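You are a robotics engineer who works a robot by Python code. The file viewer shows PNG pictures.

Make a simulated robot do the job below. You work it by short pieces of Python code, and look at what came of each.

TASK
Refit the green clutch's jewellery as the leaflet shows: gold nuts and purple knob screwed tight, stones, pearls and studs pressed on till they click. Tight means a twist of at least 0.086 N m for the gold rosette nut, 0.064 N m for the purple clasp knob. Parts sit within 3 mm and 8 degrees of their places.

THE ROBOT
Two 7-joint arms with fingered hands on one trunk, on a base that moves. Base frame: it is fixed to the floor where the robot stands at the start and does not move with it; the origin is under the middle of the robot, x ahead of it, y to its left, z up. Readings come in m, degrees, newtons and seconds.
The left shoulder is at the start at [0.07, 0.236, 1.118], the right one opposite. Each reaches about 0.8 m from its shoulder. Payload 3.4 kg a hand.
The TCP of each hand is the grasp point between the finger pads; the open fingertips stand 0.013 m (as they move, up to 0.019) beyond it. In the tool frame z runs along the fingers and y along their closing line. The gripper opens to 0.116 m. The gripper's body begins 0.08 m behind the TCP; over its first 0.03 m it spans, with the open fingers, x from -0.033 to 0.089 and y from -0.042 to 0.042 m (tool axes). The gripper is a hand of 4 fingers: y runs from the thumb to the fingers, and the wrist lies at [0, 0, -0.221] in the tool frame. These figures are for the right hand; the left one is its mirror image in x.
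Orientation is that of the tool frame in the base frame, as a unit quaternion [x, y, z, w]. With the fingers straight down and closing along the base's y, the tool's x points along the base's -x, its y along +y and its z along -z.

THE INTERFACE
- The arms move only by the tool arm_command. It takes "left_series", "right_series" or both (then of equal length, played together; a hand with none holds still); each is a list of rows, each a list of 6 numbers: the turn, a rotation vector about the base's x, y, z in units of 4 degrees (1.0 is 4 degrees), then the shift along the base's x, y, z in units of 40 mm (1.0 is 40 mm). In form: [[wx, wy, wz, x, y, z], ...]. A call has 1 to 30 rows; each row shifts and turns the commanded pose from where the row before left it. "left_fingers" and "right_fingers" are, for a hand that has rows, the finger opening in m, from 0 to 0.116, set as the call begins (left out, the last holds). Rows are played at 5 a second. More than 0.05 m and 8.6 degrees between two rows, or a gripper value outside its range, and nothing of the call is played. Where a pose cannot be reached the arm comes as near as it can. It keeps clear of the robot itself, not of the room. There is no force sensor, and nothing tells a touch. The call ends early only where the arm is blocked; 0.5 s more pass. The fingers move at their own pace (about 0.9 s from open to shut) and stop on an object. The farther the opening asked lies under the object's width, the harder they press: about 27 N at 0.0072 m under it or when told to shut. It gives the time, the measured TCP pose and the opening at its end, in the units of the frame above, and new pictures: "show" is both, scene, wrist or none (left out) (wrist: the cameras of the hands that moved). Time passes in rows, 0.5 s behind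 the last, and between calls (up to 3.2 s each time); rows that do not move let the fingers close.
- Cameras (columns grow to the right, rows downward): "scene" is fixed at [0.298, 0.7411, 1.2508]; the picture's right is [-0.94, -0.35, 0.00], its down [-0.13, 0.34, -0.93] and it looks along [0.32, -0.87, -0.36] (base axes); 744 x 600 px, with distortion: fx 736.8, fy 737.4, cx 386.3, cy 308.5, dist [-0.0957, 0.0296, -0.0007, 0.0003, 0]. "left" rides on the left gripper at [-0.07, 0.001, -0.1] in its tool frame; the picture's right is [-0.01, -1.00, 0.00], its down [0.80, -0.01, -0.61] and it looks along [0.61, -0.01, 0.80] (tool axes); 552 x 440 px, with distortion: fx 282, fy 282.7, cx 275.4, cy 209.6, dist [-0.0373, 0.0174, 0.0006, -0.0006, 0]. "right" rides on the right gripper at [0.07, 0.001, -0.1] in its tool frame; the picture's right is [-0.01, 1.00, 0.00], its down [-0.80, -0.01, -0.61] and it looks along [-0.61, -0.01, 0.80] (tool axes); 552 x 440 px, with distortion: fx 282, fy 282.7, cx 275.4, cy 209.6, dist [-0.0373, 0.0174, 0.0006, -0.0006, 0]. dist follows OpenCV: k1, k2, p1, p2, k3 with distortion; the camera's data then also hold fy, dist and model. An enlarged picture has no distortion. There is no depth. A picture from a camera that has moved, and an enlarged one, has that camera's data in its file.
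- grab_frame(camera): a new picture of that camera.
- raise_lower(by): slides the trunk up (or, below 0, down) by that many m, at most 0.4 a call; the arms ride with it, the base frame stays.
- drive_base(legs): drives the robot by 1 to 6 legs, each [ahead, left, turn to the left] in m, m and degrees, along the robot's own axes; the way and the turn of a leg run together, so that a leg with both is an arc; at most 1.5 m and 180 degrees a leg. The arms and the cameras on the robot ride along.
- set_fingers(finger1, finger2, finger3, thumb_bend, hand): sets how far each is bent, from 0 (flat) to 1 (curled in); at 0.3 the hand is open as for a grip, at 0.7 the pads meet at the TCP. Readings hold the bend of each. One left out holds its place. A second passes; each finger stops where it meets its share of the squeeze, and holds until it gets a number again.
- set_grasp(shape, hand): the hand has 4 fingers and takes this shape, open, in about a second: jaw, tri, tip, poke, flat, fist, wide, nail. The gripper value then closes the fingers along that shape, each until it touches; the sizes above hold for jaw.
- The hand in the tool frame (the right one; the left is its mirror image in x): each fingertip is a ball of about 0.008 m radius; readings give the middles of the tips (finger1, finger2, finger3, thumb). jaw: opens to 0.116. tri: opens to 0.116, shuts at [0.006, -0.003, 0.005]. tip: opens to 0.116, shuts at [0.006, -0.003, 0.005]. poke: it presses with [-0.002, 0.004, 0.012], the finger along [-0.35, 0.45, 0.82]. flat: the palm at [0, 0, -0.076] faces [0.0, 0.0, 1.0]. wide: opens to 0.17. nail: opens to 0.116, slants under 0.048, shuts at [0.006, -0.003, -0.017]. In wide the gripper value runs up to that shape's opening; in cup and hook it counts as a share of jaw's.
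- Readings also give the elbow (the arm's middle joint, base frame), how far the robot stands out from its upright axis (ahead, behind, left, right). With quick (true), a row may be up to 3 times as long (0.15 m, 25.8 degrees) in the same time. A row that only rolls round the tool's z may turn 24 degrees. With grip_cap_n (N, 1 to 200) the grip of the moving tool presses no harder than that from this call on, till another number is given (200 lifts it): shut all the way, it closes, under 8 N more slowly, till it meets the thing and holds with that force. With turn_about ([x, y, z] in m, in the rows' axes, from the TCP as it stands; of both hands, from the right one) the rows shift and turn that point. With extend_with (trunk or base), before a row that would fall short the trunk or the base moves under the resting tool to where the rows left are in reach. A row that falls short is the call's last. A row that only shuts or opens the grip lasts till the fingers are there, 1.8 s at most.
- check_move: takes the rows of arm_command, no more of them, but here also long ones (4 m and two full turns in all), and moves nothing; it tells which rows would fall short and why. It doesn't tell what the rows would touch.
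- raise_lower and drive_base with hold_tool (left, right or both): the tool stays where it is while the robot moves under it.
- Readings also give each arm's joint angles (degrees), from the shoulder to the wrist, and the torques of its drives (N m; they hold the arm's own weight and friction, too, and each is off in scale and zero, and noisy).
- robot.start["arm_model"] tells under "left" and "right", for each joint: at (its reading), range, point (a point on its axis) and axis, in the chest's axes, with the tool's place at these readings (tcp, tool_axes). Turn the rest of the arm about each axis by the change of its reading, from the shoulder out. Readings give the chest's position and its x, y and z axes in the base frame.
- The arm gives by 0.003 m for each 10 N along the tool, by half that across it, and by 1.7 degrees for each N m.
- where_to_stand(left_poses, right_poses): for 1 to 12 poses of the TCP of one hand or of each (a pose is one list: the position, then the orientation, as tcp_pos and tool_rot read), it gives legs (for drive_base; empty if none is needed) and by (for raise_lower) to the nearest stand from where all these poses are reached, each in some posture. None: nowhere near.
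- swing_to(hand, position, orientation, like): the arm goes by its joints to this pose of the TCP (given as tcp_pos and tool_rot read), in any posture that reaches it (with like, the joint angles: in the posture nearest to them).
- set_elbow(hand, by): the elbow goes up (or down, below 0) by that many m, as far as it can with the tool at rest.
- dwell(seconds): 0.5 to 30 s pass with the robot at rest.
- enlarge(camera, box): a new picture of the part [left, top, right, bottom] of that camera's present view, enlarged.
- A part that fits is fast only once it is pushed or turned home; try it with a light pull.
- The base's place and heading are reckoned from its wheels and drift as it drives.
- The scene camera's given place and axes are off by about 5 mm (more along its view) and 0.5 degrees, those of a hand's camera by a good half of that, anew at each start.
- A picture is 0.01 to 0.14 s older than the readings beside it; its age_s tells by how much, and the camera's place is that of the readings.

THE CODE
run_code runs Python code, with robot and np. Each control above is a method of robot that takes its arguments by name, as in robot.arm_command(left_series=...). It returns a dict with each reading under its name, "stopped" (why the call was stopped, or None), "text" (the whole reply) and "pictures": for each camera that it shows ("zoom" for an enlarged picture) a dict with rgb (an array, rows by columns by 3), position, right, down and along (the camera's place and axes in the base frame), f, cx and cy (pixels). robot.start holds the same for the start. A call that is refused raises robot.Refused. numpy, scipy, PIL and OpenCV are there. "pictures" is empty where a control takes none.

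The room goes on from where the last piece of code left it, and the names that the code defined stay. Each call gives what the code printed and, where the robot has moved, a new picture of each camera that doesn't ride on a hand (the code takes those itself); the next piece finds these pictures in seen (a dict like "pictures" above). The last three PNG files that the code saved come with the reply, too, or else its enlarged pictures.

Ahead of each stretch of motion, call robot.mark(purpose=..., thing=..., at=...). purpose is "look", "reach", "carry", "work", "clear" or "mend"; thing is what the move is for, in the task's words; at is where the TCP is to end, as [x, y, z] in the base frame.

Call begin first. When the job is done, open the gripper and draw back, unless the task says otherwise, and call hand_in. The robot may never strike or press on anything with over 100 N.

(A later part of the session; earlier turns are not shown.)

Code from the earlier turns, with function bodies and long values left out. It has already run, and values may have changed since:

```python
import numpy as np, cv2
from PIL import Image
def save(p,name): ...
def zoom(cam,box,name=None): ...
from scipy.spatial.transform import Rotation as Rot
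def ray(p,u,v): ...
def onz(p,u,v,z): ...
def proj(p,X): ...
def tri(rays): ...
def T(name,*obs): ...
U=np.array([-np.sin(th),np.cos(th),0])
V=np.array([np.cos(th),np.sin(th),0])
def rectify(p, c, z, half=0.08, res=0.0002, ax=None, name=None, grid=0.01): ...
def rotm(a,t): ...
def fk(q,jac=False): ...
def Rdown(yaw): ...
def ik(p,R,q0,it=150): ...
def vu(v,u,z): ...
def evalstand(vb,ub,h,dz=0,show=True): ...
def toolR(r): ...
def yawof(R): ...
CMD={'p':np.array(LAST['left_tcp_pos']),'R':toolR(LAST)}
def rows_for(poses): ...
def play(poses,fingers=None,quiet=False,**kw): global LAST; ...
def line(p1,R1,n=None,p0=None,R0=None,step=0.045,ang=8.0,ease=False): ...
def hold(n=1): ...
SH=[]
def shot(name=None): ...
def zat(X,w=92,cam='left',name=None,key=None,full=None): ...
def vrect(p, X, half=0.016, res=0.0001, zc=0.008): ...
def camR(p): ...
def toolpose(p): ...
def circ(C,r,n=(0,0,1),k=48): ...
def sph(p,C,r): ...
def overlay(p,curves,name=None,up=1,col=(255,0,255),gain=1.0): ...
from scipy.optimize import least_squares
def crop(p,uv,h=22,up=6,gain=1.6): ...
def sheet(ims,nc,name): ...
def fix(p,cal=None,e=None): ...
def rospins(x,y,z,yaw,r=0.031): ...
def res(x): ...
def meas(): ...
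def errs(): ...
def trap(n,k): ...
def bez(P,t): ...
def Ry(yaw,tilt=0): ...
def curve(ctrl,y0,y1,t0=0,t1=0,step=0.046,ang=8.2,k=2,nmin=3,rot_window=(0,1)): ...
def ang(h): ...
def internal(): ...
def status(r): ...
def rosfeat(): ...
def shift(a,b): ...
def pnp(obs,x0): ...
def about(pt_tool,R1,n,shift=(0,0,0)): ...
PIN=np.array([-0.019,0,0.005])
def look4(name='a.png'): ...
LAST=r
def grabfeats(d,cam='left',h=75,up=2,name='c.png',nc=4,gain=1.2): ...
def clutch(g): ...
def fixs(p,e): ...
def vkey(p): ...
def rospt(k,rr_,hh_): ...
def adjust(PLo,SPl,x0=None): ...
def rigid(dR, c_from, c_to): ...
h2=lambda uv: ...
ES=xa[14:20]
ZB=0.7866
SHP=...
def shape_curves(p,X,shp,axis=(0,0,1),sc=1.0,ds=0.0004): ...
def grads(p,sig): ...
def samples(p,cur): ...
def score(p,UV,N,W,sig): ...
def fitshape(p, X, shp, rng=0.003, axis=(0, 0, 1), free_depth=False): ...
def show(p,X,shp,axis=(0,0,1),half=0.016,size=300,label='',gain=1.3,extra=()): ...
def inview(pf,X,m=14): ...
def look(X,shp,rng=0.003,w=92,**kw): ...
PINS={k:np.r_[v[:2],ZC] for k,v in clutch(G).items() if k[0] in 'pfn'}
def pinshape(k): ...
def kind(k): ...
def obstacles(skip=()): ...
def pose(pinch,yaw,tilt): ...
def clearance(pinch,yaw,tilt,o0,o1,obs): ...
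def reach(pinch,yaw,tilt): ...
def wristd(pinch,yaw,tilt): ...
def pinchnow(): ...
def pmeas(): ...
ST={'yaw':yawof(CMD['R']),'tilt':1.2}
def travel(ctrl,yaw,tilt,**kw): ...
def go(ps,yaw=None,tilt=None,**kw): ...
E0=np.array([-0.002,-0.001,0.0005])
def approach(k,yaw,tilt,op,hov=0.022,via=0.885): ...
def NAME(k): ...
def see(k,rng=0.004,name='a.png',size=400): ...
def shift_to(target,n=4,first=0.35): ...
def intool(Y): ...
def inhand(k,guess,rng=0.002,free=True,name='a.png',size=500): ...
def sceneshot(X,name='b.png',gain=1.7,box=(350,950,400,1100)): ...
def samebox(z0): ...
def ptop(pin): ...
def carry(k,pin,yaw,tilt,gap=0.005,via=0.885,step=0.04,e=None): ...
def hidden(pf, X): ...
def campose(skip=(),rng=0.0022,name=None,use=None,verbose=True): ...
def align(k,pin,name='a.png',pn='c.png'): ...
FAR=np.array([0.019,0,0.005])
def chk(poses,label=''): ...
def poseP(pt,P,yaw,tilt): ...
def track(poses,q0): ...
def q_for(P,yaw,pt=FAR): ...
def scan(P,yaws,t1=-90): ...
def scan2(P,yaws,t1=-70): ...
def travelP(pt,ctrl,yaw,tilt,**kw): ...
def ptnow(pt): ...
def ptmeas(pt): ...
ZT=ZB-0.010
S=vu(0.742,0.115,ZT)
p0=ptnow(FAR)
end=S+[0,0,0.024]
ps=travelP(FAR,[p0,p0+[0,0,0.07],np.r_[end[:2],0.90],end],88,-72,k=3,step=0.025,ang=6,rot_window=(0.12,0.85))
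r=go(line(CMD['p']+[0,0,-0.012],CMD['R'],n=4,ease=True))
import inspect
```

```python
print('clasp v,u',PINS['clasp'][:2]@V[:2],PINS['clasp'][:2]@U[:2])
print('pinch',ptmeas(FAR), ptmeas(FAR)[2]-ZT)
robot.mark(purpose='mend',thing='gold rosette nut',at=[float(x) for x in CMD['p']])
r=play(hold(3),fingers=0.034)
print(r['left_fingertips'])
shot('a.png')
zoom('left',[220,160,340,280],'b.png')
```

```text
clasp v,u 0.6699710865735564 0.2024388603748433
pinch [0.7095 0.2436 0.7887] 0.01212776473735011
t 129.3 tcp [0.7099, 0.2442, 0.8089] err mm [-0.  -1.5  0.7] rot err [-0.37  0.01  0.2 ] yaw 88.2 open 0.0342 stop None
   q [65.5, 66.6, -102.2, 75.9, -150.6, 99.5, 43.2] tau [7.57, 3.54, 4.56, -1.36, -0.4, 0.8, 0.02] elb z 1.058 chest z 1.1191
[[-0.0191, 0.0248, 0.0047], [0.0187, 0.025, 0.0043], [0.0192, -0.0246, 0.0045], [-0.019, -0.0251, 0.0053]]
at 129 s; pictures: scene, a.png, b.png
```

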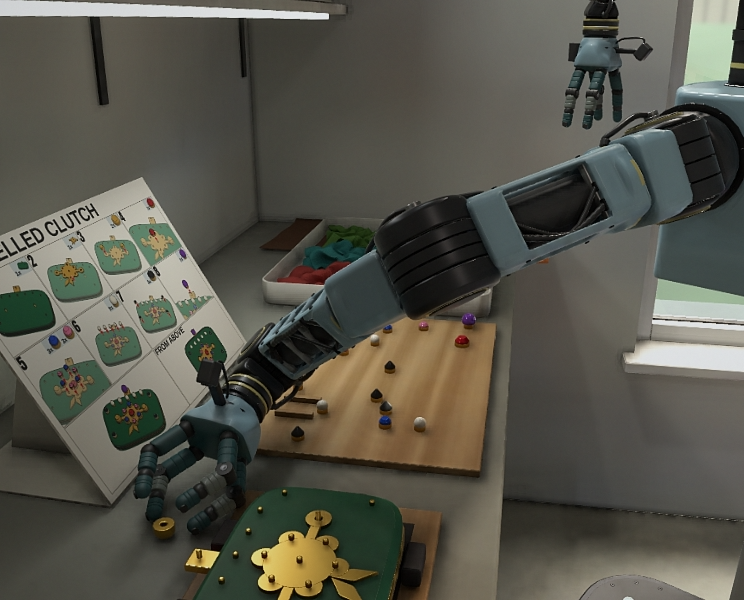

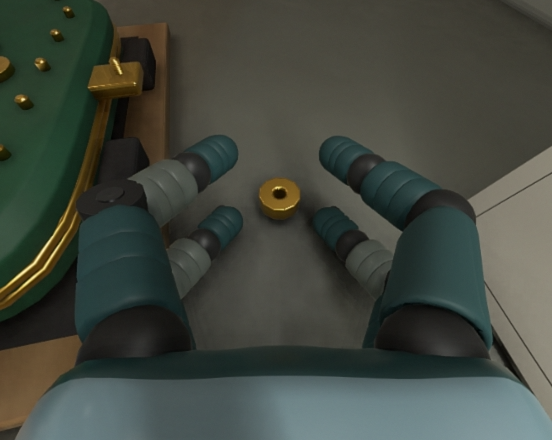

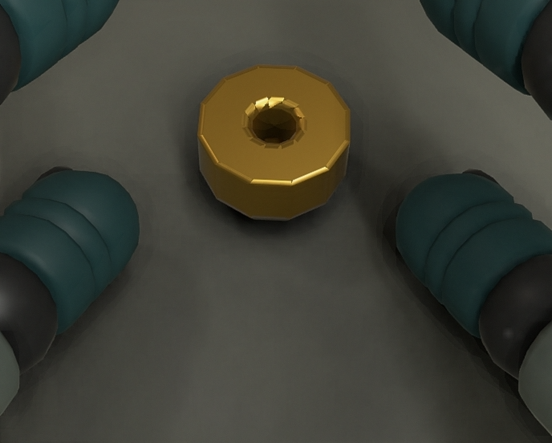

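```python
print(SHP['nut'],SHP['inv'])
for j in robot.start['arm_model']['left']['joints'] if 'joints' in robot.start['arm_model']['left'] else []: print(j['range'])
zoom('scene',[134,503,194,552],'a.png')
zoom('left',[250,172,310,226],'b.png')
```

```text
[('front', 0.01065, 0, 1), ('side', 0.01065, 0, 0.0086), ('full', 0.01065, 0.0086, 1), ('full', 0.00885, 0.0127, 1)] [('full', 0.0106, 0.0135, 1), ('full', 0.003, 0.0122, 0.6), ('side', 0.0106, 0.005, 0.0135), ('front', 0.0106, 0.005, 0.6)]
at 129 s; pictures: a.png, b.png
```

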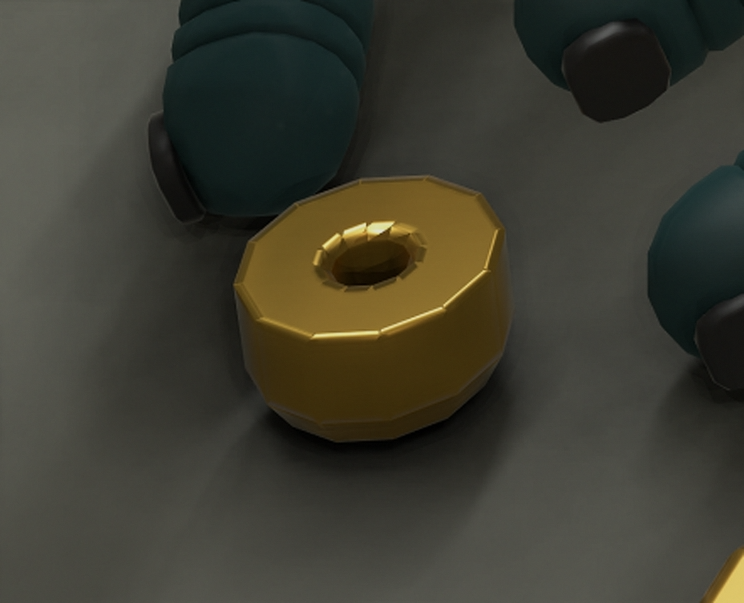

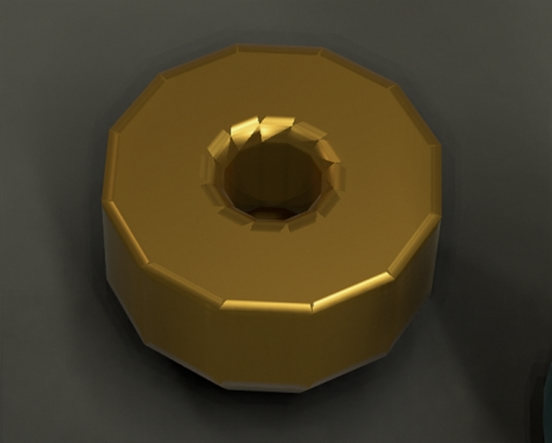

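```python
def sim2(theta,off,gap,mu,zeta=0.6,T=0.45,dt=2e-5,step=10.):
    # mm units; board occupies x<0, top z=step; top of nut faces -x at theta=90. off: COM x
    P=np.array([(0,10.5),(8.6,10.5),(12.7,8.8),(13.6,3),(13.6,-3),(12.7,-8.8),(8.6,-10.5),(0,-10.5)],float)-[6.3,0]
    n=len(theta); a=np.radians(-90-theta) # axis angle
    def verts(a): 
        c,s=np.cos(a)[:,None],np.sin(a)[:,None]; return c*P[:,0]-s*P[:,1], s*P[:,0]+c*P[:,1]
    E=np.roll(P,-1,0)-P; N=np.stack([-E[:,1],E[:,0]],1); N/=np.linalg.norm(N,axis=1)[:,None]; N*=np.sign((N*P).sum(1))[:,None]; D=(N*P).sum(1)
    x=off.astype(float).copy(); z=np.full(n,40.)
    def pen(x,z,a):
        vx,vz=verts(a); X=x[:,None]+vx; Z=z[:,None]+vz
        dtop=np.where((X<0)&(Z<step)&(step-Z<=-X),step-Z,0); dside=np.where((X<0)&(Z<step)&(step-Z>-X),-X,0); dfl=np.maximum(-Z,0)
        c,s=np.cos(a),np.sin(a); cx,cz=-x,step-z; lx,lz=c*cx+s*cz,-s*cx+c*cz
        dd=D[None]-(lx[:,None]*N[:,0]+lz[:,None]*N[:,1]); j=dd.argmin(1); dc=np.maximum(dd.min(1),0); nl=-N[j]; nc=np.stack([c*nl[:,0]-s*nl[:,1],s*nl[:,0]+c*nl[:,1]],1)
        return vx,vz,dtop+dfl,dside,dc,nc,cx,cz
    for _ in range(800):
        _,_,d1,d2,dc,_,_,_=pen(x,z,a); z=np.where((d1.max(1)>0)|(d2.max(1)>0)|(dc>0),z,z-0.05)
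    z+=gap+0.05; u=np.zeros(n); w=np.zeros(n); om=np.zeros(n); k=1e5; cdm=2*zeta*np.sqrt(k); I=40.
    for _ in range(int(T/dt)):
        vx,vz,d1,d2,dc,nc,cx,cz=pen(x,z,a); pu=u[:,None]-om[:,None]*vz; pw=w[:,None]+om[:,None]*vx
        f1=np.where(d1>0,np.maximum(k*d1-cdm*pw,0),0); f2=np.where(d2>0,np.maximum(k*d2-cdm*pu,0),0)
        fx=f2-mu[:,None]*f1*np.tanh(pu/5); fz=f1-mu[:,None]*f2*np.tanh(pw/5)
        cu=u-om*cz; cw=w+om*cx; vn=cu*nc[:,0]+cw*nc[:,1]; vt=-cu*nc[:,1]+cw*nc[:,0]
        fn=np.where(dc>0,np.maximum(k*dc-cdm*vn,0),0); ft=-mu*fn*np.tanh(vt/5); gx=fn*nc[:,0]-ft*nc[:,1]; gz=fn*nc[:,1]+ft*nc[:,0]
        u+=dt*(fx.sum(1)+gx); w+=dt*(fz.sum(1)+gz-9810); om+=dt*((vx*fz-vz*fx).sum(1)+cx*gz-cz*gx)/I
        x+=dt*u; z+=dt*w; a+=dt*om
    return -np.degrees(a)-90,x,z
import itertools,time
ths=[76,83,90]; offs=[0,1,2,3,4,5,6,7]; combos=list(itertools.product(ths,offs,[0,0.7],[0.3,0.6,1.0]))
A_=np.array(combos,float); t0=time.time()
th,xx,zz=sim2(A_[:,0],A_[:,1],A_[:,2],A_[:,3],T=0.4,dt=5e-5)
print(time.time()-t0)
for t in ths:
    for o in offs:
        m=(A_[:,0]==t)&(A_[:,1]==o); print(t,o,np.round(th[m]).astype(int),np.round(xx[m]).astype(int))
print(robot.start['arm_model']['left'].keys() if isinstance(robot.start['arm_model']['left'],dict) else robot.start['arm_model']['left'])
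print(robot.start['arm_model']['left'].get('range'))
```

```text
1.1753032207489014
76 0 [180 180 180 180 180 180] [25 19 17 25 19 17]
76 1 [180 180 180 180 180 180] [25 19 18 25 19 18]
76 2 [180 180 180 180 180 180] [25 20 19 25 20 19]
76 3 [180 180 180 180 180 180] [24 20 20 24 20 20]
76 4 [180 180 180 180  90  90] [23 20 20 24  9  8]
76 5 [90 90 90 90 90 90] [12 10  7 12 10  7]
76 6 [90 90 90 90 90 90] [10  8  7 10  8  7]
76 7 [90 90 90 90 90 90] [10  9  9 10 10  9]
83 0 [180 180 180 180 180 180] [16 14 14 16 14 14]
83 1 [180 180 180 180 180 180] [24 18 16 24 18 16]
83 2 [180 180 180 180 180 180] [24 19 17 24 19 17]
83 3 [180 180 180 180 180 180] [24 20 19 24 20 19]
83 4 [180 180 180 180 180 180] [23 20 19 24 20 20]
83 5 [180 180 180 180 180 180] [23 20 20 23 20 20]
83 6 [90 90 90 90 90 90] [10  9  7 10  9  7]
83 7 [90 90 90 90 90 90] [9 8 8 9 8 8]
90 0 [180 180 180 180 180 180] [15 13 13 15 13 13]
90 1 [180 180 180 180 180 180] [15 14 13 15 14 13]
90 2 [180 180 180 180 180 180] [16 15 14 16 15 14]
90 3 [180 180 180 180 180 180] [24 19 17 24 19 17]
90 4 [180 180 180 180 180 180] [23 19 18 24 19 18]
90 5 [180 180 180 180 180 180] [23 19 19 23 20 19]
90 6 [180 180 180 180 180 180] [22 20 19 22 20 20]
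90 7 [90 90 90 90 90 90] [8 7 7 8 7 7]
dict_keys(['at', 'range', 'point', 'axis', 'slides', 'tcp', 'tool_axes'])
[[-66.0, 170.0], [-23.0, 147.0], [-147.0, 147.0], [2.0, 144.0], [-164.0, 164.0], [-115.0, 115.0], [-172.0, 172.0]]
at 129 s; pictures: none, as the robot has not moved
```

```python
shot(); pf=fix(SH[-1]['full'])
X0=onz(pf,279,192,ZT+0.0135); X0[2]=ZT
Y,sc,z=look(X0,SHP['inv'],rng=0.003,w=110); Yf,scf=fitshape(z,Y,SHP['inv'],rng=0.001,free_depth=True)
print(Y,sc,Yf,scf,'vu',Y[:2]@V[:2],Y[:2]@U[:2]); print('rel far pinch',(Y-ptmeas(FAR))*1e3, (Y-ptmeas(FAR))[:2]@V[:2]*1e3,(Y-ptmeas(FAR))[:2]@U[:2]*1e3)
Image.fromarray(show(z,Y,SHP['inv'],size=500)).save('a.png')
print(errs())
NI=Y
# vertices of the 12-gon in b.png
zb=fix(zoom('left',[250,172,310,226]))
for uv in [(237,45),(327,50),(403,88),(441,146),(440,216),(392,276),(312,309),(222,306),(146,262),(103,200),(110,130),(162,75)]:
    q=onz(zb,*uv,ZT+0.0135)-Y; print(round(np.degrees(np.arctan2(q[1],q[0]))%30,1),round(np.hypot(q[0],q[1])*1e3,2),end='; ')
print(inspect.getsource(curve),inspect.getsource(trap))
```

```text
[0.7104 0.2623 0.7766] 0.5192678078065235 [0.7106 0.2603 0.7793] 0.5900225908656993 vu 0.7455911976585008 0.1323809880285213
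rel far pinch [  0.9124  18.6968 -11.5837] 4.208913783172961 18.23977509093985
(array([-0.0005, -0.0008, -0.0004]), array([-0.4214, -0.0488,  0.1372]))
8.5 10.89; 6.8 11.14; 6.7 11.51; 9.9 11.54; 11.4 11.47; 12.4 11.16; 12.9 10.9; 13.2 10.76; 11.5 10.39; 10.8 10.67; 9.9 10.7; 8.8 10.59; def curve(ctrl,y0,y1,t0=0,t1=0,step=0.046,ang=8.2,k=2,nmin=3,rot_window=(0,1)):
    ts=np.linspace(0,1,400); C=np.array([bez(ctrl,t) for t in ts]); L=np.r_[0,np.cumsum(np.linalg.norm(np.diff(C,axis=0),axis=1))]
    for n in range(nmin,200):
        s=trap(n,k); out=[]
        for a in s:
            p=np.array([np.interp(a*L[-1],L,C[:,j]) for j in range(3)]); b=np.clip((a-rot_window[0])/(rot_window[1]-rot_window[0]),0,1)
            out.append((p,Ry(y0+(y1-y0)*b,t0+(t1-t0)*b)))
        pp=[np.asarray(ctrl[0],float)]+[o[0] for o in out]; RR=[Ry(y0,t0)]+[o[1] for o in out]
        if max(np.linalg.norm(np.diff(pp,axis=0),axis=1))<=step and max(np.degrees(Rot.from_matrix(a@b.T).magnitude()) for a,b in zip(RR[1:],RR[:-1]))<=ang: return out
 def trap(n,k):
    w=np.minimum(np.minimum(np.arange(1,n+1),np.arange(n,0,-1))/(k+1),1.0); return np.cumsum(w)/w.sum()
at 129 s; pictures: a.png
```

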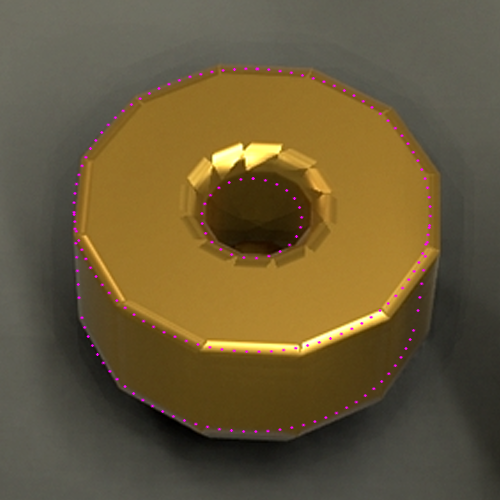

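```python
uvs=[(237,45),(327,50),(403,88),(441,146),(440,216),(392,276),(312,309),(222,306),(146,262),(103,200),(110,130),(162,75)]
Q=np.array([onz(zb,*uv,ZT+0.0135) for uv in uvs]); c=Q.mean(0); print(c,np.linalg.norm(Q-c,axis=1).mean())
NI=np.r_[c[:2],ZT]
tgt=NI+[0,0,0.0108]
R1=Ry(87,-75); pm=ptmeas(FAR); pc=ptnow(FAR); d=tgt-pm; print(d*1e3)
robot.mark(purpose='mend',thing='gold rosette nut',at=[float(x) for x in tgt-R1@FAR])
ps=[]
dv=(d[:2]@V[:2])*np.r_[V[:2],0]
for a,b in zip([0.2,0.55,0.85,1,1],[0.6,1,1,1,1]):
    R=Ry(88-a,-72-3*a); ps.append((pc+(d-dv)*a+dv*b-R@FAR,R))
r=go(ps,87,-75)
shot('a.png'); print('pinch - target',(ptmeas(FAR)-tgt)*1e3)
```

```text
[0.7109 0.2623 0.7901] 0.010970381855271787
[ 1.4259 18.7032 -0.7837]
t 130.7 tcp [0.7105, 0.2626, 0.8076] err mm [-0.8 -0.8  0.1] rot err [-0.22  0.17  0.26] yaw 86.7 open 0.0346 stop None
   q [64.4, 66.4, -103.5, 73.1, -153.0, 97.7, 43.3] tau [6.95, 3.93, 3.76, -1.15, -0.35, 0.71, 0.12] elb z 1.055 chest z 1.1191
pinch - target [-1.6363  0.0784  0.6943]
at 131 s; pictures: scene, a.png
```

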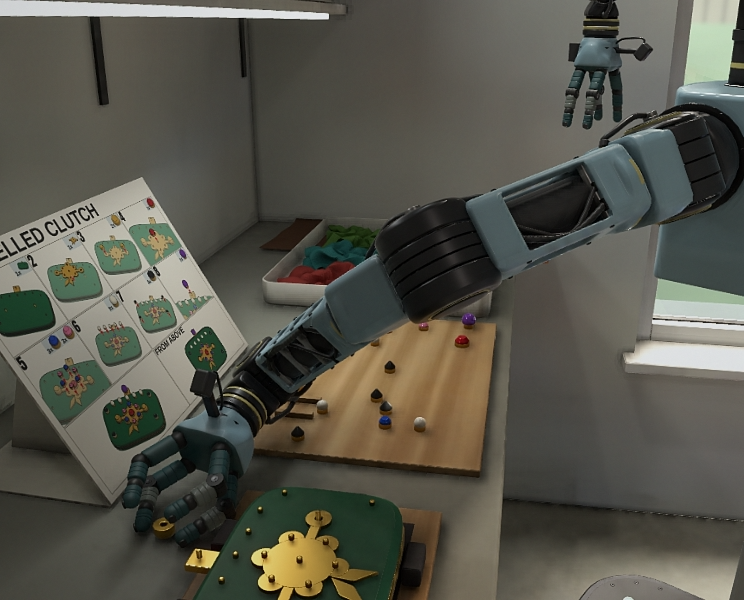

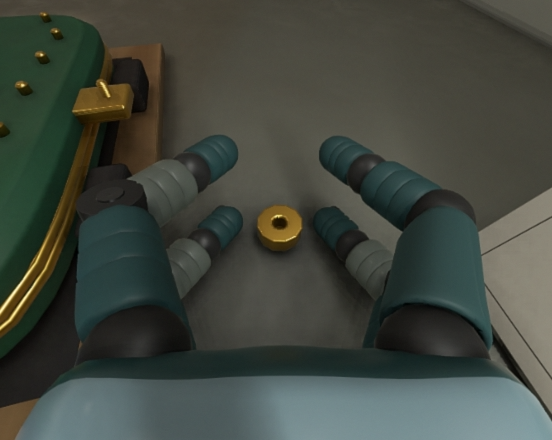

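```python
p1=CMD['p']+np.array([0.0015,0,-0.0008])
r=play([(p1,CMD['R'])]*6,fingers=0.0,grip_cap_n=5)
print(r['left_fingertips'])
shot(); zb=fix(zoom('left',[235,190,325,262],'a.png')); print('pinch - target',(ptmeas(FAR)-tgt)*1e3)
```

```text
t 132.4 tcp [0.7127, 0.2629, 0.8057] err mm [-0.1 -0.5 -1. ] rot err [-0.35  0.04  0.16] yaw 87.1 open 0.0038 stop None
   q [64.3, 66.0, -103.5, 72.6, -153.0, 97.5, 43.3] tau [6.93, 3.21, 4.3, -1.89, -0.37, 0.77, 0.03] elb z 1.0558 chest z 1.1191
[[-0.0188, 0.0075, 0.0046], [0.0192, 0.0177, 0.0042], [0.019, -0.0167, 0.0043], [-0.0177, -0.0049, 0.0046]]
pinch - target [0.3777 0.117  0.6087]
at 133 s; pictures: scene, a.png
```

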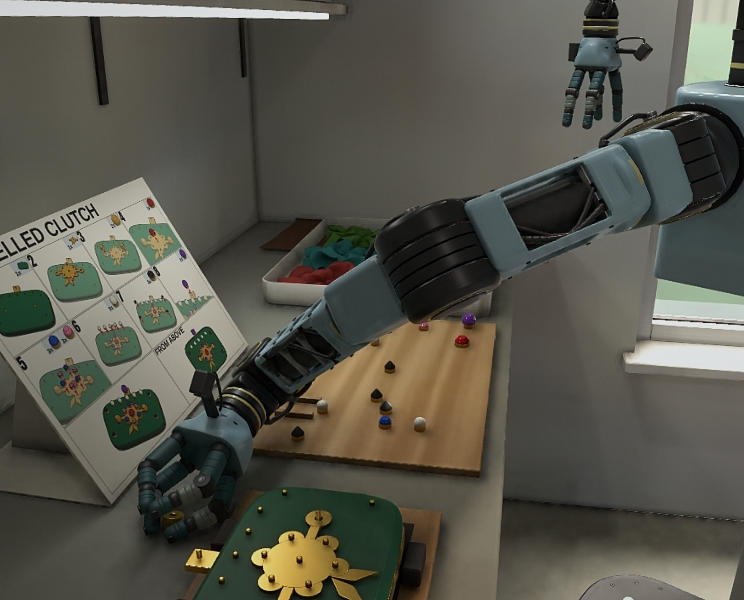

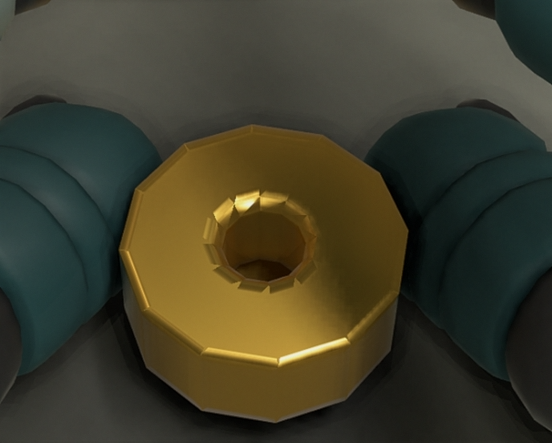

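```python
def nutpts(x,h,r=0.011):
    R=Rot.from_rotvec(x[3:6]).as_matrix(); a=np.radians(np.arange(12)*-30.0)
    return x[:3]+np.stack([r*np.cos(a),r*np.sin(a),np.full(12,-h)],1)@R.T
uv0=np.array([(252,125),(324,133),(381,168),(408,229),(399,293),(352,343),(278,365),(202,353),(146,311),(120,251),(136,188),(185,143)],float)
uv1={5:(348,399),6:(275,423),7:(202,412),8:(147,369),4:(391,346)}
def res(x):
    A=np.array([proj(zb,q) for q in nutpts(x,0.0002)])-uv0; B=nutpts(x,0.0086); B=np.array([proj(zb,B[k])-uv1[k] for k in uv1])
    return np.r_[A.ravel(),B.ravel()*0.5]
s=least_squares(res,np.r_[NI+[0,0,0.014],0,0,np.radians(90)]); print(s.x,np.abs(s.fun).max())
Rn=Rot.from_rotvec(s.x[3:]).as_matrix(); tp,Rt=meas(); ax=-Rn[:,2]
print('top dir world',ax,'tool',Rt.T@ax,'face centre tool',Rt.T@(s.x[:3]-tp)*1e3,'height',(s.x[2]-ZT)*1e3)
print('pinch in nut: h',(ptmeas(FAR)-s.x[:3])@ax*1e3, Rn.T@(ptmeas(FAR)-s.x[:3])*1e3)
zoom('scene',[134,490,214,555],'a.png')
```

```text
[ 0.7108  0.2565  0.7943 -0.0102 -0.0133  1.611 ] 3.2117533079229474
top dir world [ 0.0148  0.0023 -0.9999] tool [ 0.9632 -0.0144  0.2684] face centre tool [14.5368  0.1375 -2.4529] height 17.691076503235426
pinch in nut: h 6.301551555857607 [ 5.9528 -0.5816 -6.3016]
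at 133 s; pictures: a.png
```

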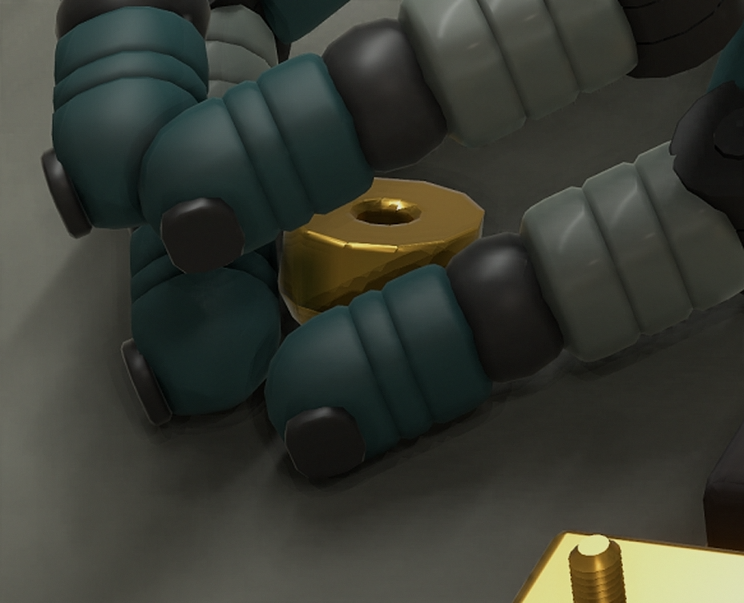

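```python
zs=zoom('scene',[134,490,214,555]); zs_=fixs(zs,ES)
def ray(p,u,v):
    d=np.array(p['along'])+np.array(p['right'])*(u-p['cx'])/p['f']+np.array(p['down'])*(v-p['cy'])/p.get('fy',p['f']); return np.array(p['position']),d/np.linalg.norm(d)
def tri2(rs):
    A=sum(np.eye(3)-np.outer(d,d) for o,d in rs); b=sum((np.eye(3)-np.outer(d,d))@o for o,d in rs); X=np.linalg.solve(A,b)
    return X,[np.linalg.norm(np.cross(X-o,d))*1e3 for o,d in rs]
print(tri2([ray(zs_,385,210),ray(zb,*uv0.mean(0))]))
print('model face centre in scene zoom',proj(zs_,s.x[:3]), 'old',proj(zs_,NI+[0,0,0.0135]))
zb2=fix(zoom('left',[235,190,325,262],'a.png'))
r=robot.grab_frame(camera='scene'); Image.fromarray(r['pictures']['scene']['rgb'][470:570,110:240]).resize((780,600),Image.BICUBIC).save('b.png')
```

```text
(array([0.7065, 0.2493, 0.8002]), [np.float64(4.6148275374695595), np.float64(4.61482753746955)])
model face centre in scene zoom [277.4302 274.1018] old [248.1972 336.4333]
at 133 s; pictures: a.png, b.png
```

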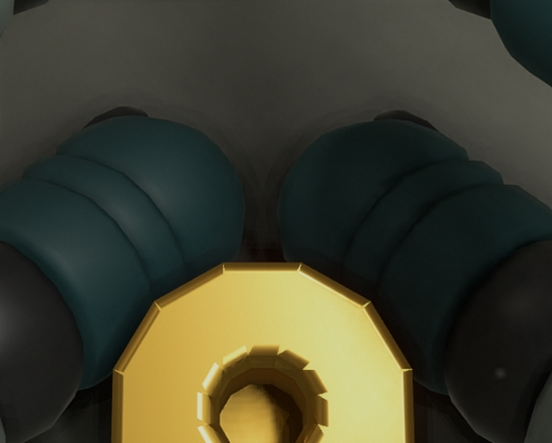

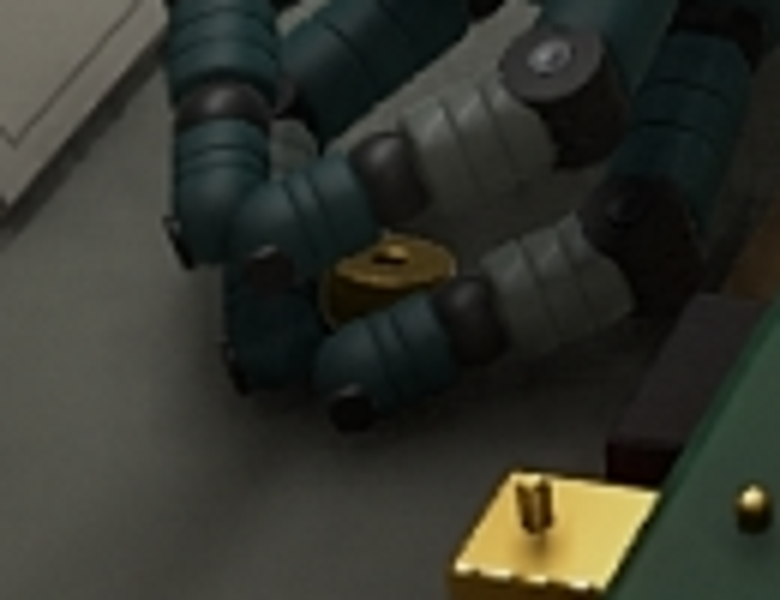

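```python
shot('a.png'); zb=fix(zoom('left',[220,205,340,301],'b.png')); zoom('scene',[120,470,230,560],'c.png')
```

```text
at 133 s; pictures: a.png, b.png, c.png
```

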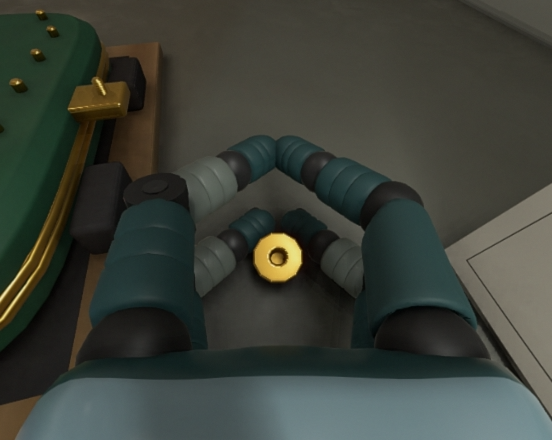

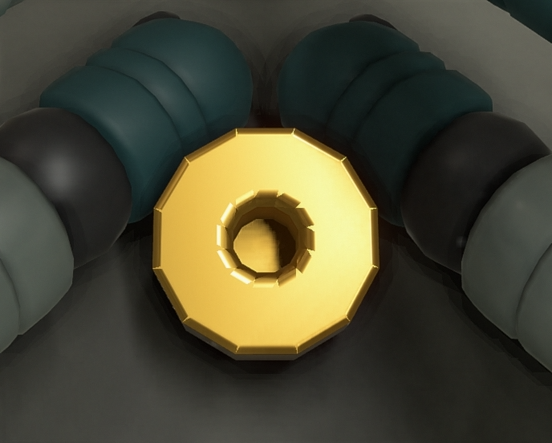

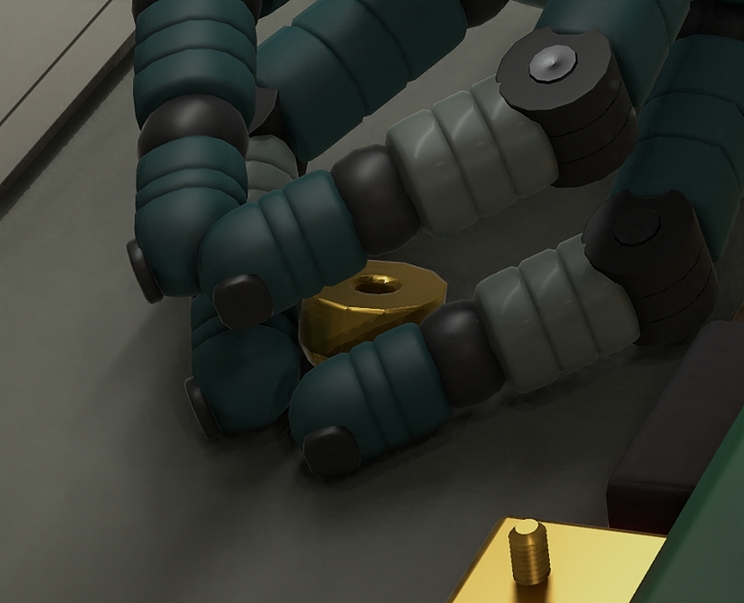

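```python
r=robot.dwell(seconds=0.5); print(r['text']); LAST=r
shot(); zb=fix(zoom('left',[220,205,340,301],'a.png'))
uv0=np.array([(294,128),(345,159),(376,209),(378,267),(349,319),(296,349),(236,348),(184,317),(153,266),(155,208),(185,158),(236,128)],float)
uv1={5:(295,360),6:(237,359)}
s=least_squares(res,np.r_[NI+[0,-0.012,0.02],0.2,0,np.radians(75)]); print(s.x,np.abs(s.fun).max())
Rn=Rot.from_rotvec(s.x[3:]).as_matrix(); tp,Rt=meas(); ax=-Rn[:,2]
print('top dir world',ax,'tool',Rt.T@ax,'face centre tool',Rt.T@(s.x[:3]-tp)*1e3,'height',(s.x[2]-ZT)*1e3)
print('lowest rim',(nutpts(s.x,0.0127,0.009)[:,2].min()-ZT)*1e3)
```

```text
time: 133.5
left_tcp_pos: [0.7128, 0.263, 0.8056]
left_tool_rot: [-0.548, 0.576, 0.418, 0.439]
left_opening: 0.0001
left_shape: jaw
left_bend: [0.7, 0.7, 0.71, 0.7]
left_fingertips: [[-0.0188, 0.0075, 0.0046], [0.0185, 0.009, 0.002], [0.0189, -0.0083, 0.0022], [-0.0181, -0.0042, 0.0052]]
left_joint angles: [64.3, 66.0, -103.5, 72.5, -153.0, 97.5, 43.3]
left_joint torques: [7.3, 3.62, 4.54, -1.41, -0.32, 0.83, 0.05]
left_elbow: [0.4739, 0.1262, 1.0558]
right_tcp_pos: [0.4147, -0.6144, 1.1058]
right_tool_rot: [0.156, 0.988, 0.0, -0.001]
right_opening: 0.1159
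right_shape: jaw
right_bend: [0.3, 0.3, 0.3, 0.3]
right_fingertips: [[0.0192, 0.0664, 0.0045], [-0.0194, 0.066, 0.0047], [-0.0189, -0.0658, 0.0055], [0.0185, -0.0662, 0.0048]]
right_joint angles: [-0.9, 140.0, 23.7, 114.9, -36.6, 84.1, 123.6]
right_joint torques: [4.32, 4.17, 3.56, -2.74, 0.0, 0.06, -0.05]
right_elbow: [0.1152, -0.6802, 1.3354]
trunk travel left (down, up): [-0.625, 0.315]
robot x, y, heading: [0.1434, -0.269, -17.9]
stands out: [0.489, 0.263, 0.701, 0.478]
chest position: [0.1475, -0.2654, 1.1191]
chest axes: [[0.9507, -0.31, -0.0019], [0.31, 0.9507, -0.0008], [0.0021, 0.0001, 1.0]]
[ 0.71    0.2428  0.7931  0.235  -0.1964  1.2566] 1.8288375363176783
top dir world [ 0.0178  0.2818 -0.9593] tool [ 0.8498 -0.0037  0.527 ] face centre tool [ 19.2588   0.3222 -15.4516] height 16.4909827221037
lowest rim 1.840268386520738
at 133 s; pictures: scene, a.png
```

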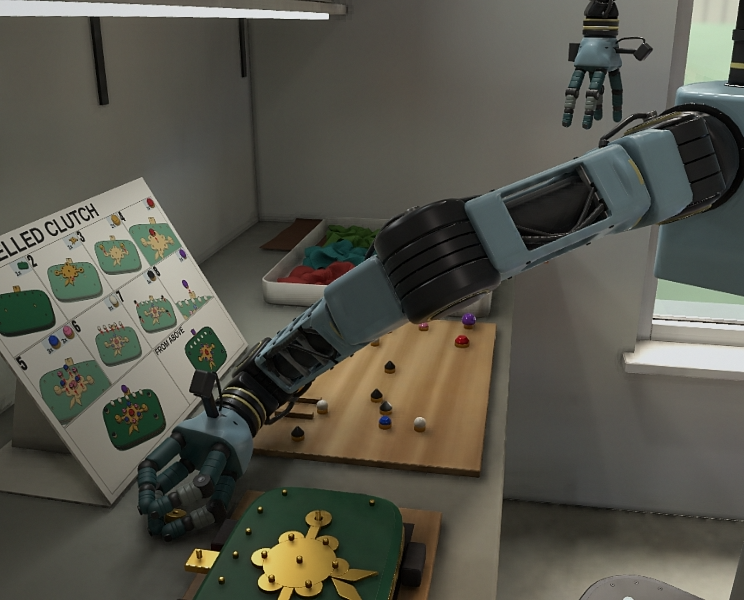

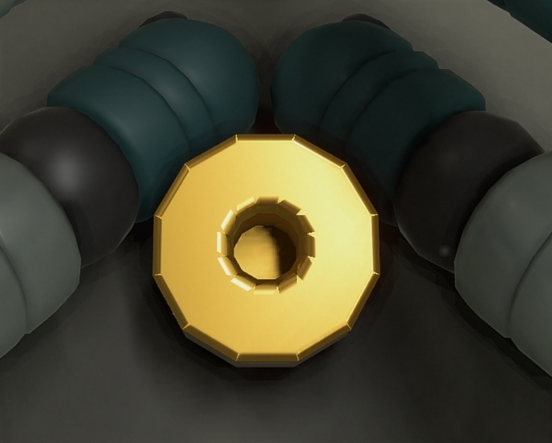

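```python
ths=[0,20,35,45,52,60,68]; offs=[-2,-1,0,1,2,3,4,5,6]; combos=list(itertools.product(ths,offs,[0,0.7],[0.3,0.5,0.7,1.0]))
A_=np.array(combos,float)
th,xx,zz=sim2(A_[:,0],A_[:,1],A_[:,2],A_[:,3],T=0.6,dt=5e-5)
for t in ths:
    for o in offs:
        m=(A_[:,0]==t)&(A_[:,1]==o); print(t,o,np.round(th[m]).astype(int),np.round(xx[m]).astype(int))
```

```text
0 -2 [0 0 0 0 0 0 0 0] [-2 -2 -2 -2 -2 -2 -2 -2]
0 -1 [1 1 1 1 1 1 1 1] [-1 -1 -1 -1 -1 -1 -1 -1]
0 0 [90 68 70 72 90 68 70 72] [15  8  8  7 15  8  8  7]
0 1 [90 68 68 68 90 68 68 68] [16  8  8  8 16  8  8  8]
0 2 [90 90 65 68 90 90 90 68] [18 14  9  9 18 14 13  9]
0 3 [90 52 90 90 90 52 90 90] [18  8 15 15 19  8 15 15]
0 4 [90 67 90 90 90 68 89 90] [19 12 16 16 19 12 16 16]
0 5 [90 90 68 68 90 67 68 68] [19 18 13 13 19 13 13 13]
0 6 [90 90 90 90 90 90 90 90] [19 19 18 18 20 19 19 18]
20 -2 [0 0 0 0 0 0 0 0] [-4 -5 -5 -5 -4 -5 -5 -5]
20 -1 [0 0 0 0 0 0 0 0] [-4 -4 -4 -4 -4 -4 -4 -4]
20 0 [90 71 89 90 90 71 89 90] [16  8 10  9 16  8 10  9]
20 1 [90 70 90 90 90 70 90 90] [16  8 10  9 16  8 10  9]
20 2 [90 69 72 90 90 69 72 90] [15  8  7 10 15  8  7 10]
20 3 [90 68 68 70 90 68 68 70] [15  8  8  8 15  8  8  8]
20 4 [90 68 68 68 90 68 68 68] [16  9  8  8 16  9  8  8]
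20 5 [90 90 90 90 90 90 90 90] [17 14 14 14 18 14 14 14]
20 6 [90 68 68 68 90 68 68 68] [18 12 11 11 18 12 11 11]
35 -2 [0 0 0 0 0 0 0 0] [-2 -5 -7 -7 -2 -5 -7 -7]
35 -1 [1 0 0 0 1 0 0 0] [-1 -5 -6 -6  0 -5 -6 -6]
35 0 [90 90 90 90 90 90 90 90] [17  9  8  7 16  9  8  7]
35 1 [90 90 90 90 90 90 90 90] [19  8  8  7 19  8  8  7]
35 2 [90 68 90 90 90 68 90 90] [18  8 10  8 19  8 10  8]
35 3 [90 70 90 90 90 69 90 90] [17  8 10  9 18  8 10  9]
35 4 [90 68 72 75 90 68 72 75] [15  8  7  7 15  8  7  7]
35 5 [90 68 68 69 90 68 68 69] [15  8  8  8 16  8  8  8]
35 6 [90 68 68 68 90 68 68 68] [16  9  9  9 16 10  9  9]
45 -2 [0 0 0 0 0 0 0 0] [-14  -9  -9  -9 -14  -9  -9  -9]
45 -1 [90  0  0  0 90  0  0  0] [16 -3 -6 -8 16 -3 -6 -8]
45 0 [90 90 90 90 90 90 90 90] [19  9  9  7 19 10  9  7]
45 1 [90 90 90 90 90 90 90 90] [19  9  8  7 19  9  8  7]
45 2 [90 90 90 90 90 90 90 90] [18 10  8  7 19 10  8  7]
45 3 [90 68 90 90 90 68 90 90] [18  8 10  8 18  8 10  8]
45 4 [90 90 90 90 90 90 74 90] [17 11 10  9 18 11  7  9]
45 5 [90 90 73 76 90 90 90 74] [15 11  7  7 15 12 11  7]
45 6 [90 90 90 90 90 90 90 90] [15 12 12 11 15 12 12 12]
52 -2 [0 0 0 0 0 0 0 0] [-15 -10 -10 -10 -15 -10 -10 -10]
52 -1 [0 0 0 0 0 0 0 0] [-14  -9  -9  -9 -14  -9  -9  -9]
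52 0 [90 68 90 90 90 68 90 90] [19  8  8  7 19  8  8  7]
52 1 [90 68 90 90 90 68 90 90] [20  9  9  7 20  9  8  7]
52 2 [90 68 90 90 90 68 90 90] [19  8  9  7 19  8  9  7]
52 3 [90 90 90 90 90 76 90 90] [18 10  8  7 18  7  8  7]
52 4 [90 68 90 90 90 68 75 90] [18  8 10  8 18  8  7  8]
52 5 [90 90 76 90 90 90 90 90] [15 11  7  9 16 11 10 10]
52 6 [90 90 90 90 90 90 90 90] [14 11 11 10 14 11 11 11]
60 -2 [180 180 180 180 180 180 180 180] [25 21 19 18 25 21 19 18]
60 -1 [180 180 180 180 180 180 180 180] [25 21 20 19 25 21 20 19]
60 0 [180 180 180 180 180 180 180 180] [25 22 21 20 25 22 21 20]
60 1 [180 180 180 180 180 180 180 180] [24 22 21 21 24 22 21 21]
60 2 [90 69 90 90 90 90 90 90] [19 10 10  7 20 14 10  7]
60 3 [90 90 90 90 90 68 90 90] [18 12  9  7 18  8  9  7]
60 4 [90 90 90 90 90 90 90 90] [15 10  8  7 15 10  8  7]
60 5 [90 90 90 90 90 90 90 90] [15 12 10  8 16 12 10  9]
60 6 [90 90 90 90 90 90 90 90] [13 11 10  9 13 11 10 10]
68 -2 [68 68 68 68 68 68 68 68] [-2 -2 -2 -2 -2 -2 -2 -2]
68 -1 [68 68 68 68 68 68 68 68] [-1 -1 -1 -1 -1 -1 -1 -1]
68 0 [180 180 180 180 180 180 180 180] [25 21 19 18 25 21 19 18]
68 1 [180 180 180 180 180 180 180 180] [25 21 20 20 25 21 20 20]
68 2 [180 180 180 180 180 180 180 180] [24 21 21 20 24 21 21 20]
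68 3 [90 68 90 90 90 68 90 90] [19  9 10  8 19  9 11  8]
68 4 [90 90 90 90 90 90 90 90] [15 11  9  7 16 11  9  7]
68 5 [90 90 90 90 90 90 90 90] [12 10  8  7 12 10  8  8]
68 6 [90 90 90 90 90 90 90 90] [12 11 10  8 12 11 10  8]
at 133 s; pictures: none, as the robot has not moved
```

```python
p1=CMD['p']-0.0185*np.array([np.cos(np.radians(87)),np.sin(np.radians(87)),0])+[0,0,-0.001]
robot.mark(purpose='mend',thing='gold rosette nut',at=[float(x) for x in p1])
r=go(hold(2)+line(p1,CMD['R'],n=4,ease=True),fingers=0.029)
print(r['left_fingertips'])
shot(); zb=fix(zoom('left',[235,185,325,257],'a.png')); print(proj(zb,ptmeas(FAR)), (ptmeas(FAR)[2]-ZT)*1e3)
```

```text
t 135.9 tcp [0.7127, 0.246, 0.8076] err mm [0.8 1.1 1.9] rot err [-0.35  0.27  0.13] yaw 86.2 open 0.0285 stop None
   q [64.5, 64.9, -103.0, 73.9, -152.8, 99.8, 43.6] tau [6.15, 1.51, 4.07, -0.09, 0.34, 0.45, 0.18] elb z 1.0527 chest z 1.1192
[[-0.018, 0.0219, 0.0053], [0.0184, 0.0213, 0.0052], [0.0184, -0.0223, 0.0048], [-0.0171, -0.0238, 0.0051]]
[264.967 248.569] 10.779752735202486
at 136 s; pictures: scene, a.png
```

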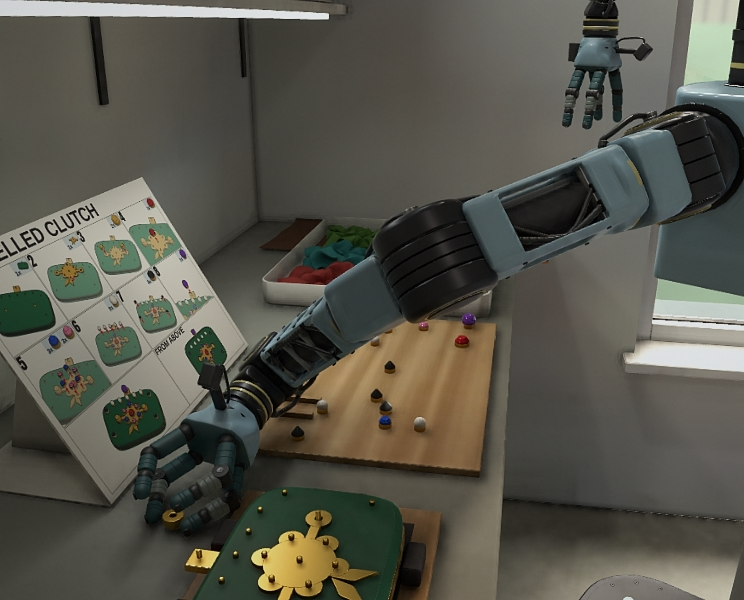

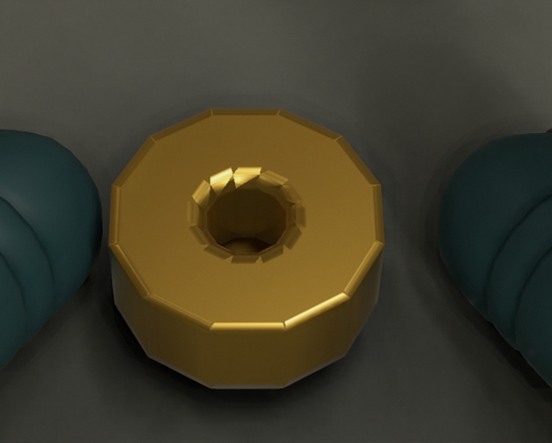

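```python
p1=CMD['p']-0.0018*np.r_[V[:2],0]
r=play([(p1,CMD['R'])]*2,quiet=True)
ims=[]
def snap(box=[235,185,325,257],w=276):
    z=zoom('left',box); im=Image.fromarray(z['rgb']).resize((w,int(w*0.8))); ims.append(im); return z
snap()
for i in range(3):
    r=play(hold(2),fingers=0.0 if i==0 else None,grip_cap_n=3,quiet=True); print(r['time'],r['left_fingertips'],r['left_bend']); snap()
W=Image.new('RGB',(276*4,221))
for i,im in enumerate(ims): W.paste(im,(276*i,0))
W.save('a.png')
```

```text
138.4 [[-0.019, 0.0062, 0.0041], [0.0193, 0.0161, 0.0042], [0.0189, -0.0178, 0.005], [-0.0189, -0.0067, 0.0043]] [0.71, 0.65, 0.63, 0.7]
138.8 [[-0.019, 0.0062, 0.0041], [0.0193, 0.0161, 0.0042], [0.0189, -0.0178, 0.005], [-0.0189, -0.0067, 0.0043]] [0.71, 0.65, 0.63, 0.7]
139.3 [[-0.019, 0.0062, 0.0041], [0.0193, 0.0161, 0.0042], [0.0189, -0.0178, 0.005], [-0.0189, -0.0067, 0.0043]] [0.71, 0.65, 0.63, 0.7]
at 139 s; pictures: scene, a.png
```

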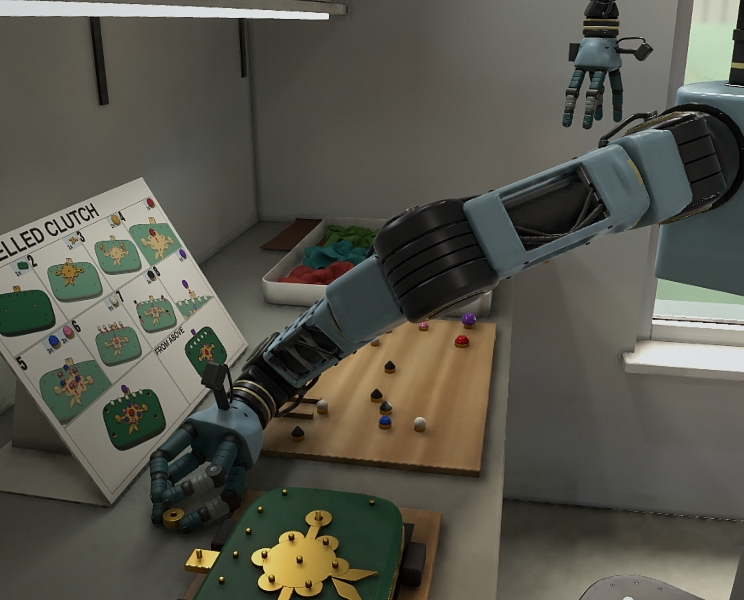

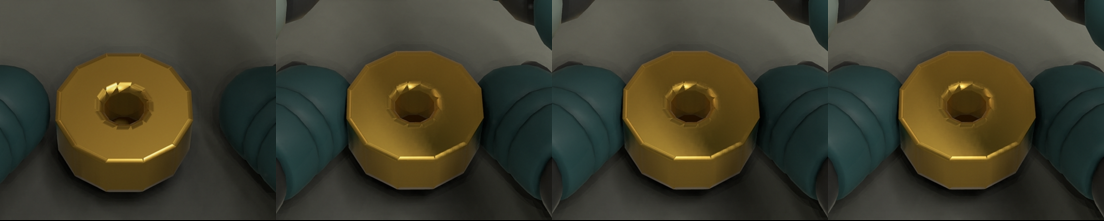

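```python
ims=[]; z0=snap(); 
chg=np.abs(np.asarray(ims[0]).astype(float)-np.asarray(W.crop((828,0,1104,220))).astype(float)).mean(); print('change',chg)
if chg<8:
    p0=ptnow(FAR); E=vu(0.66,-0.032+0.0065,ZB+0.0107+0.008)
    robot.mark(purpose='mend',thing='gold rosette nut',at=[float(x) for x in E-Ry(100,6)@FAR])
    ctrl=[p0,p0+[0,0,0.04],vu(0.73,0.03,0.83),np.r_[E[:2],0.83],E-E0]
    ps=travelP(FAR,ctrl,100,6,k=2,rot_window=(0.08,0.92)); print(len(ps))
    r=go(ps,100,6)
    print(r['left_fingertips'])
shot('a.png'); zb=fix(zoom('left',[220,175,340,271],'b.png'))
```

```text
change 2.734151295564339
14
t 142.6 tcp [0.6521, 0.111, 0.8089] err mm [-0.6 -0.9  1.1] rot err [-0.03  0.05  0.24] yaw 100.2 open 0.0041 stop None
   q [69.8, 97.7, -86.9, 98.4, -84.2, 70.1, 27.2] tau [3.66, 2.53, 5.29, -0.87, 0.14, -0.09, 0.02] elb z 1.1195 chest z 1.1149
[[-0.019, 0.0062, 0.0041], [0.0193, 0.0161, 0.0042], [0.0189, -0.0178, 0.005], [-0.0189, -0.0067, 0.0043]]
at 143 s; pictures: scene, a.png, b.png
```

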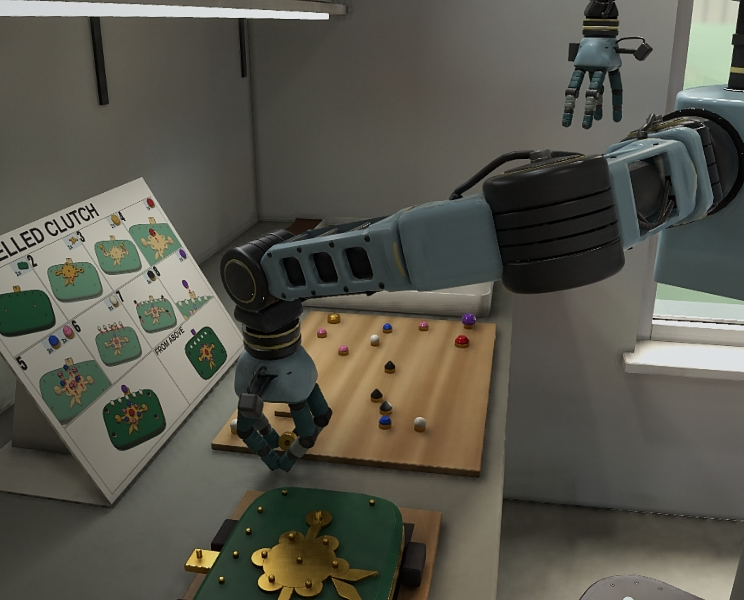

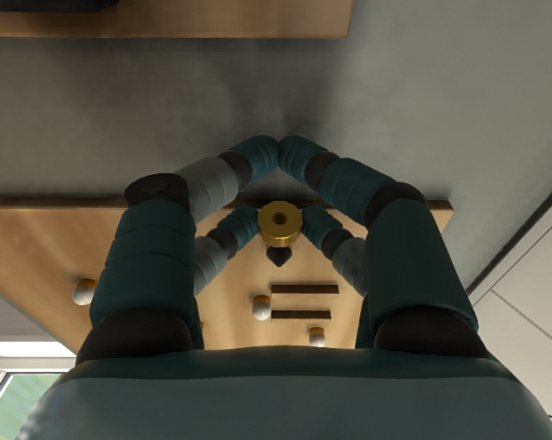

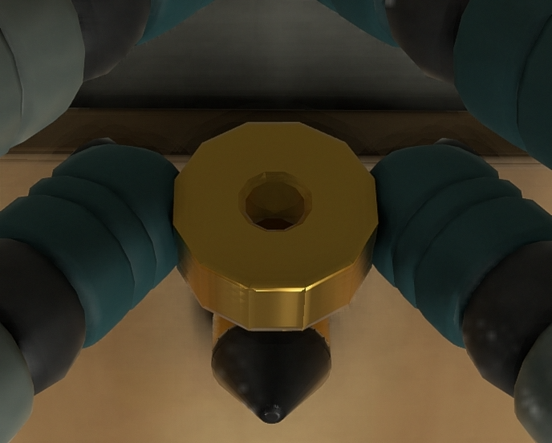

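```python
zb=fix(zoom('left',[245,192,315,248],'a.png'))
zw=fix(zoom('left',[200,170,360,298]))
im=zw['rgb'].astype(float).sum(2)
for col in (5,20,35,515,530,545):
    g=np.diff(im[:,col-3:col+4].mean(1)); j=np.argsort(-np.abs(g[60:200]))[:6]+60; print(col,sorted([(int(a),int(g[a])) for a in j]))
zb1=fix(zoom('left',[220,175,340,271]))
for uv in [(8,152),(50,153),(520,156),(545,156)]:
    q=onz(zb1,*uv,ZB); print('top edge u',q[:2]@U[:2],q[:2]@V[:2])
for uv in [(100,108),(270,110),(450,111)]:
    q=onz(zb1,*uv,ZT); print('bottom edge u',q[:2]@U[:2])
print('pinch',ptmeas(FAR)[:2]@U[:2],(ptmeas(FAR)[2]-ZB))
```

```text
5 [(143, 5), (175, 9), (176, 20), (177, 25), (178, 20), (179, 12)]
20 [(73, 7), (165, 12), (166, 19), (167, 17), (168, 20), (169, 16)]
35 [(91, -7), (92, -5), (154, 12), (155, 15), (156, 14), (157, 12)]
515 [(164, 27), (165, 49), (166, 45), (167, 52), (168, 43), (169, 9)]
530 [(174, 33), (175, 60), (176, 52), (177, 54), (178, 49), (179, 9)]
545 [(183, 25), (184, 75), (185, 82), (186, 69), (187, 18), (188, -9)]
top edge u -0.03081837910248654 0.629794701339684
top edge u -0.030908782155027136 0.6348732984690063
top edge u -0.030557505415888718 0.6918793841976443
top edge u -0.03051229467614216 0.6949077969540366
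bottom edge u -0.03233199837365549
bottom edge u -0.03235296173445121
bottom edge u -0.03218548182752963
pinch -0.025110618657719814 0.01833322566057416
at 143 s; pictures: a.png
```

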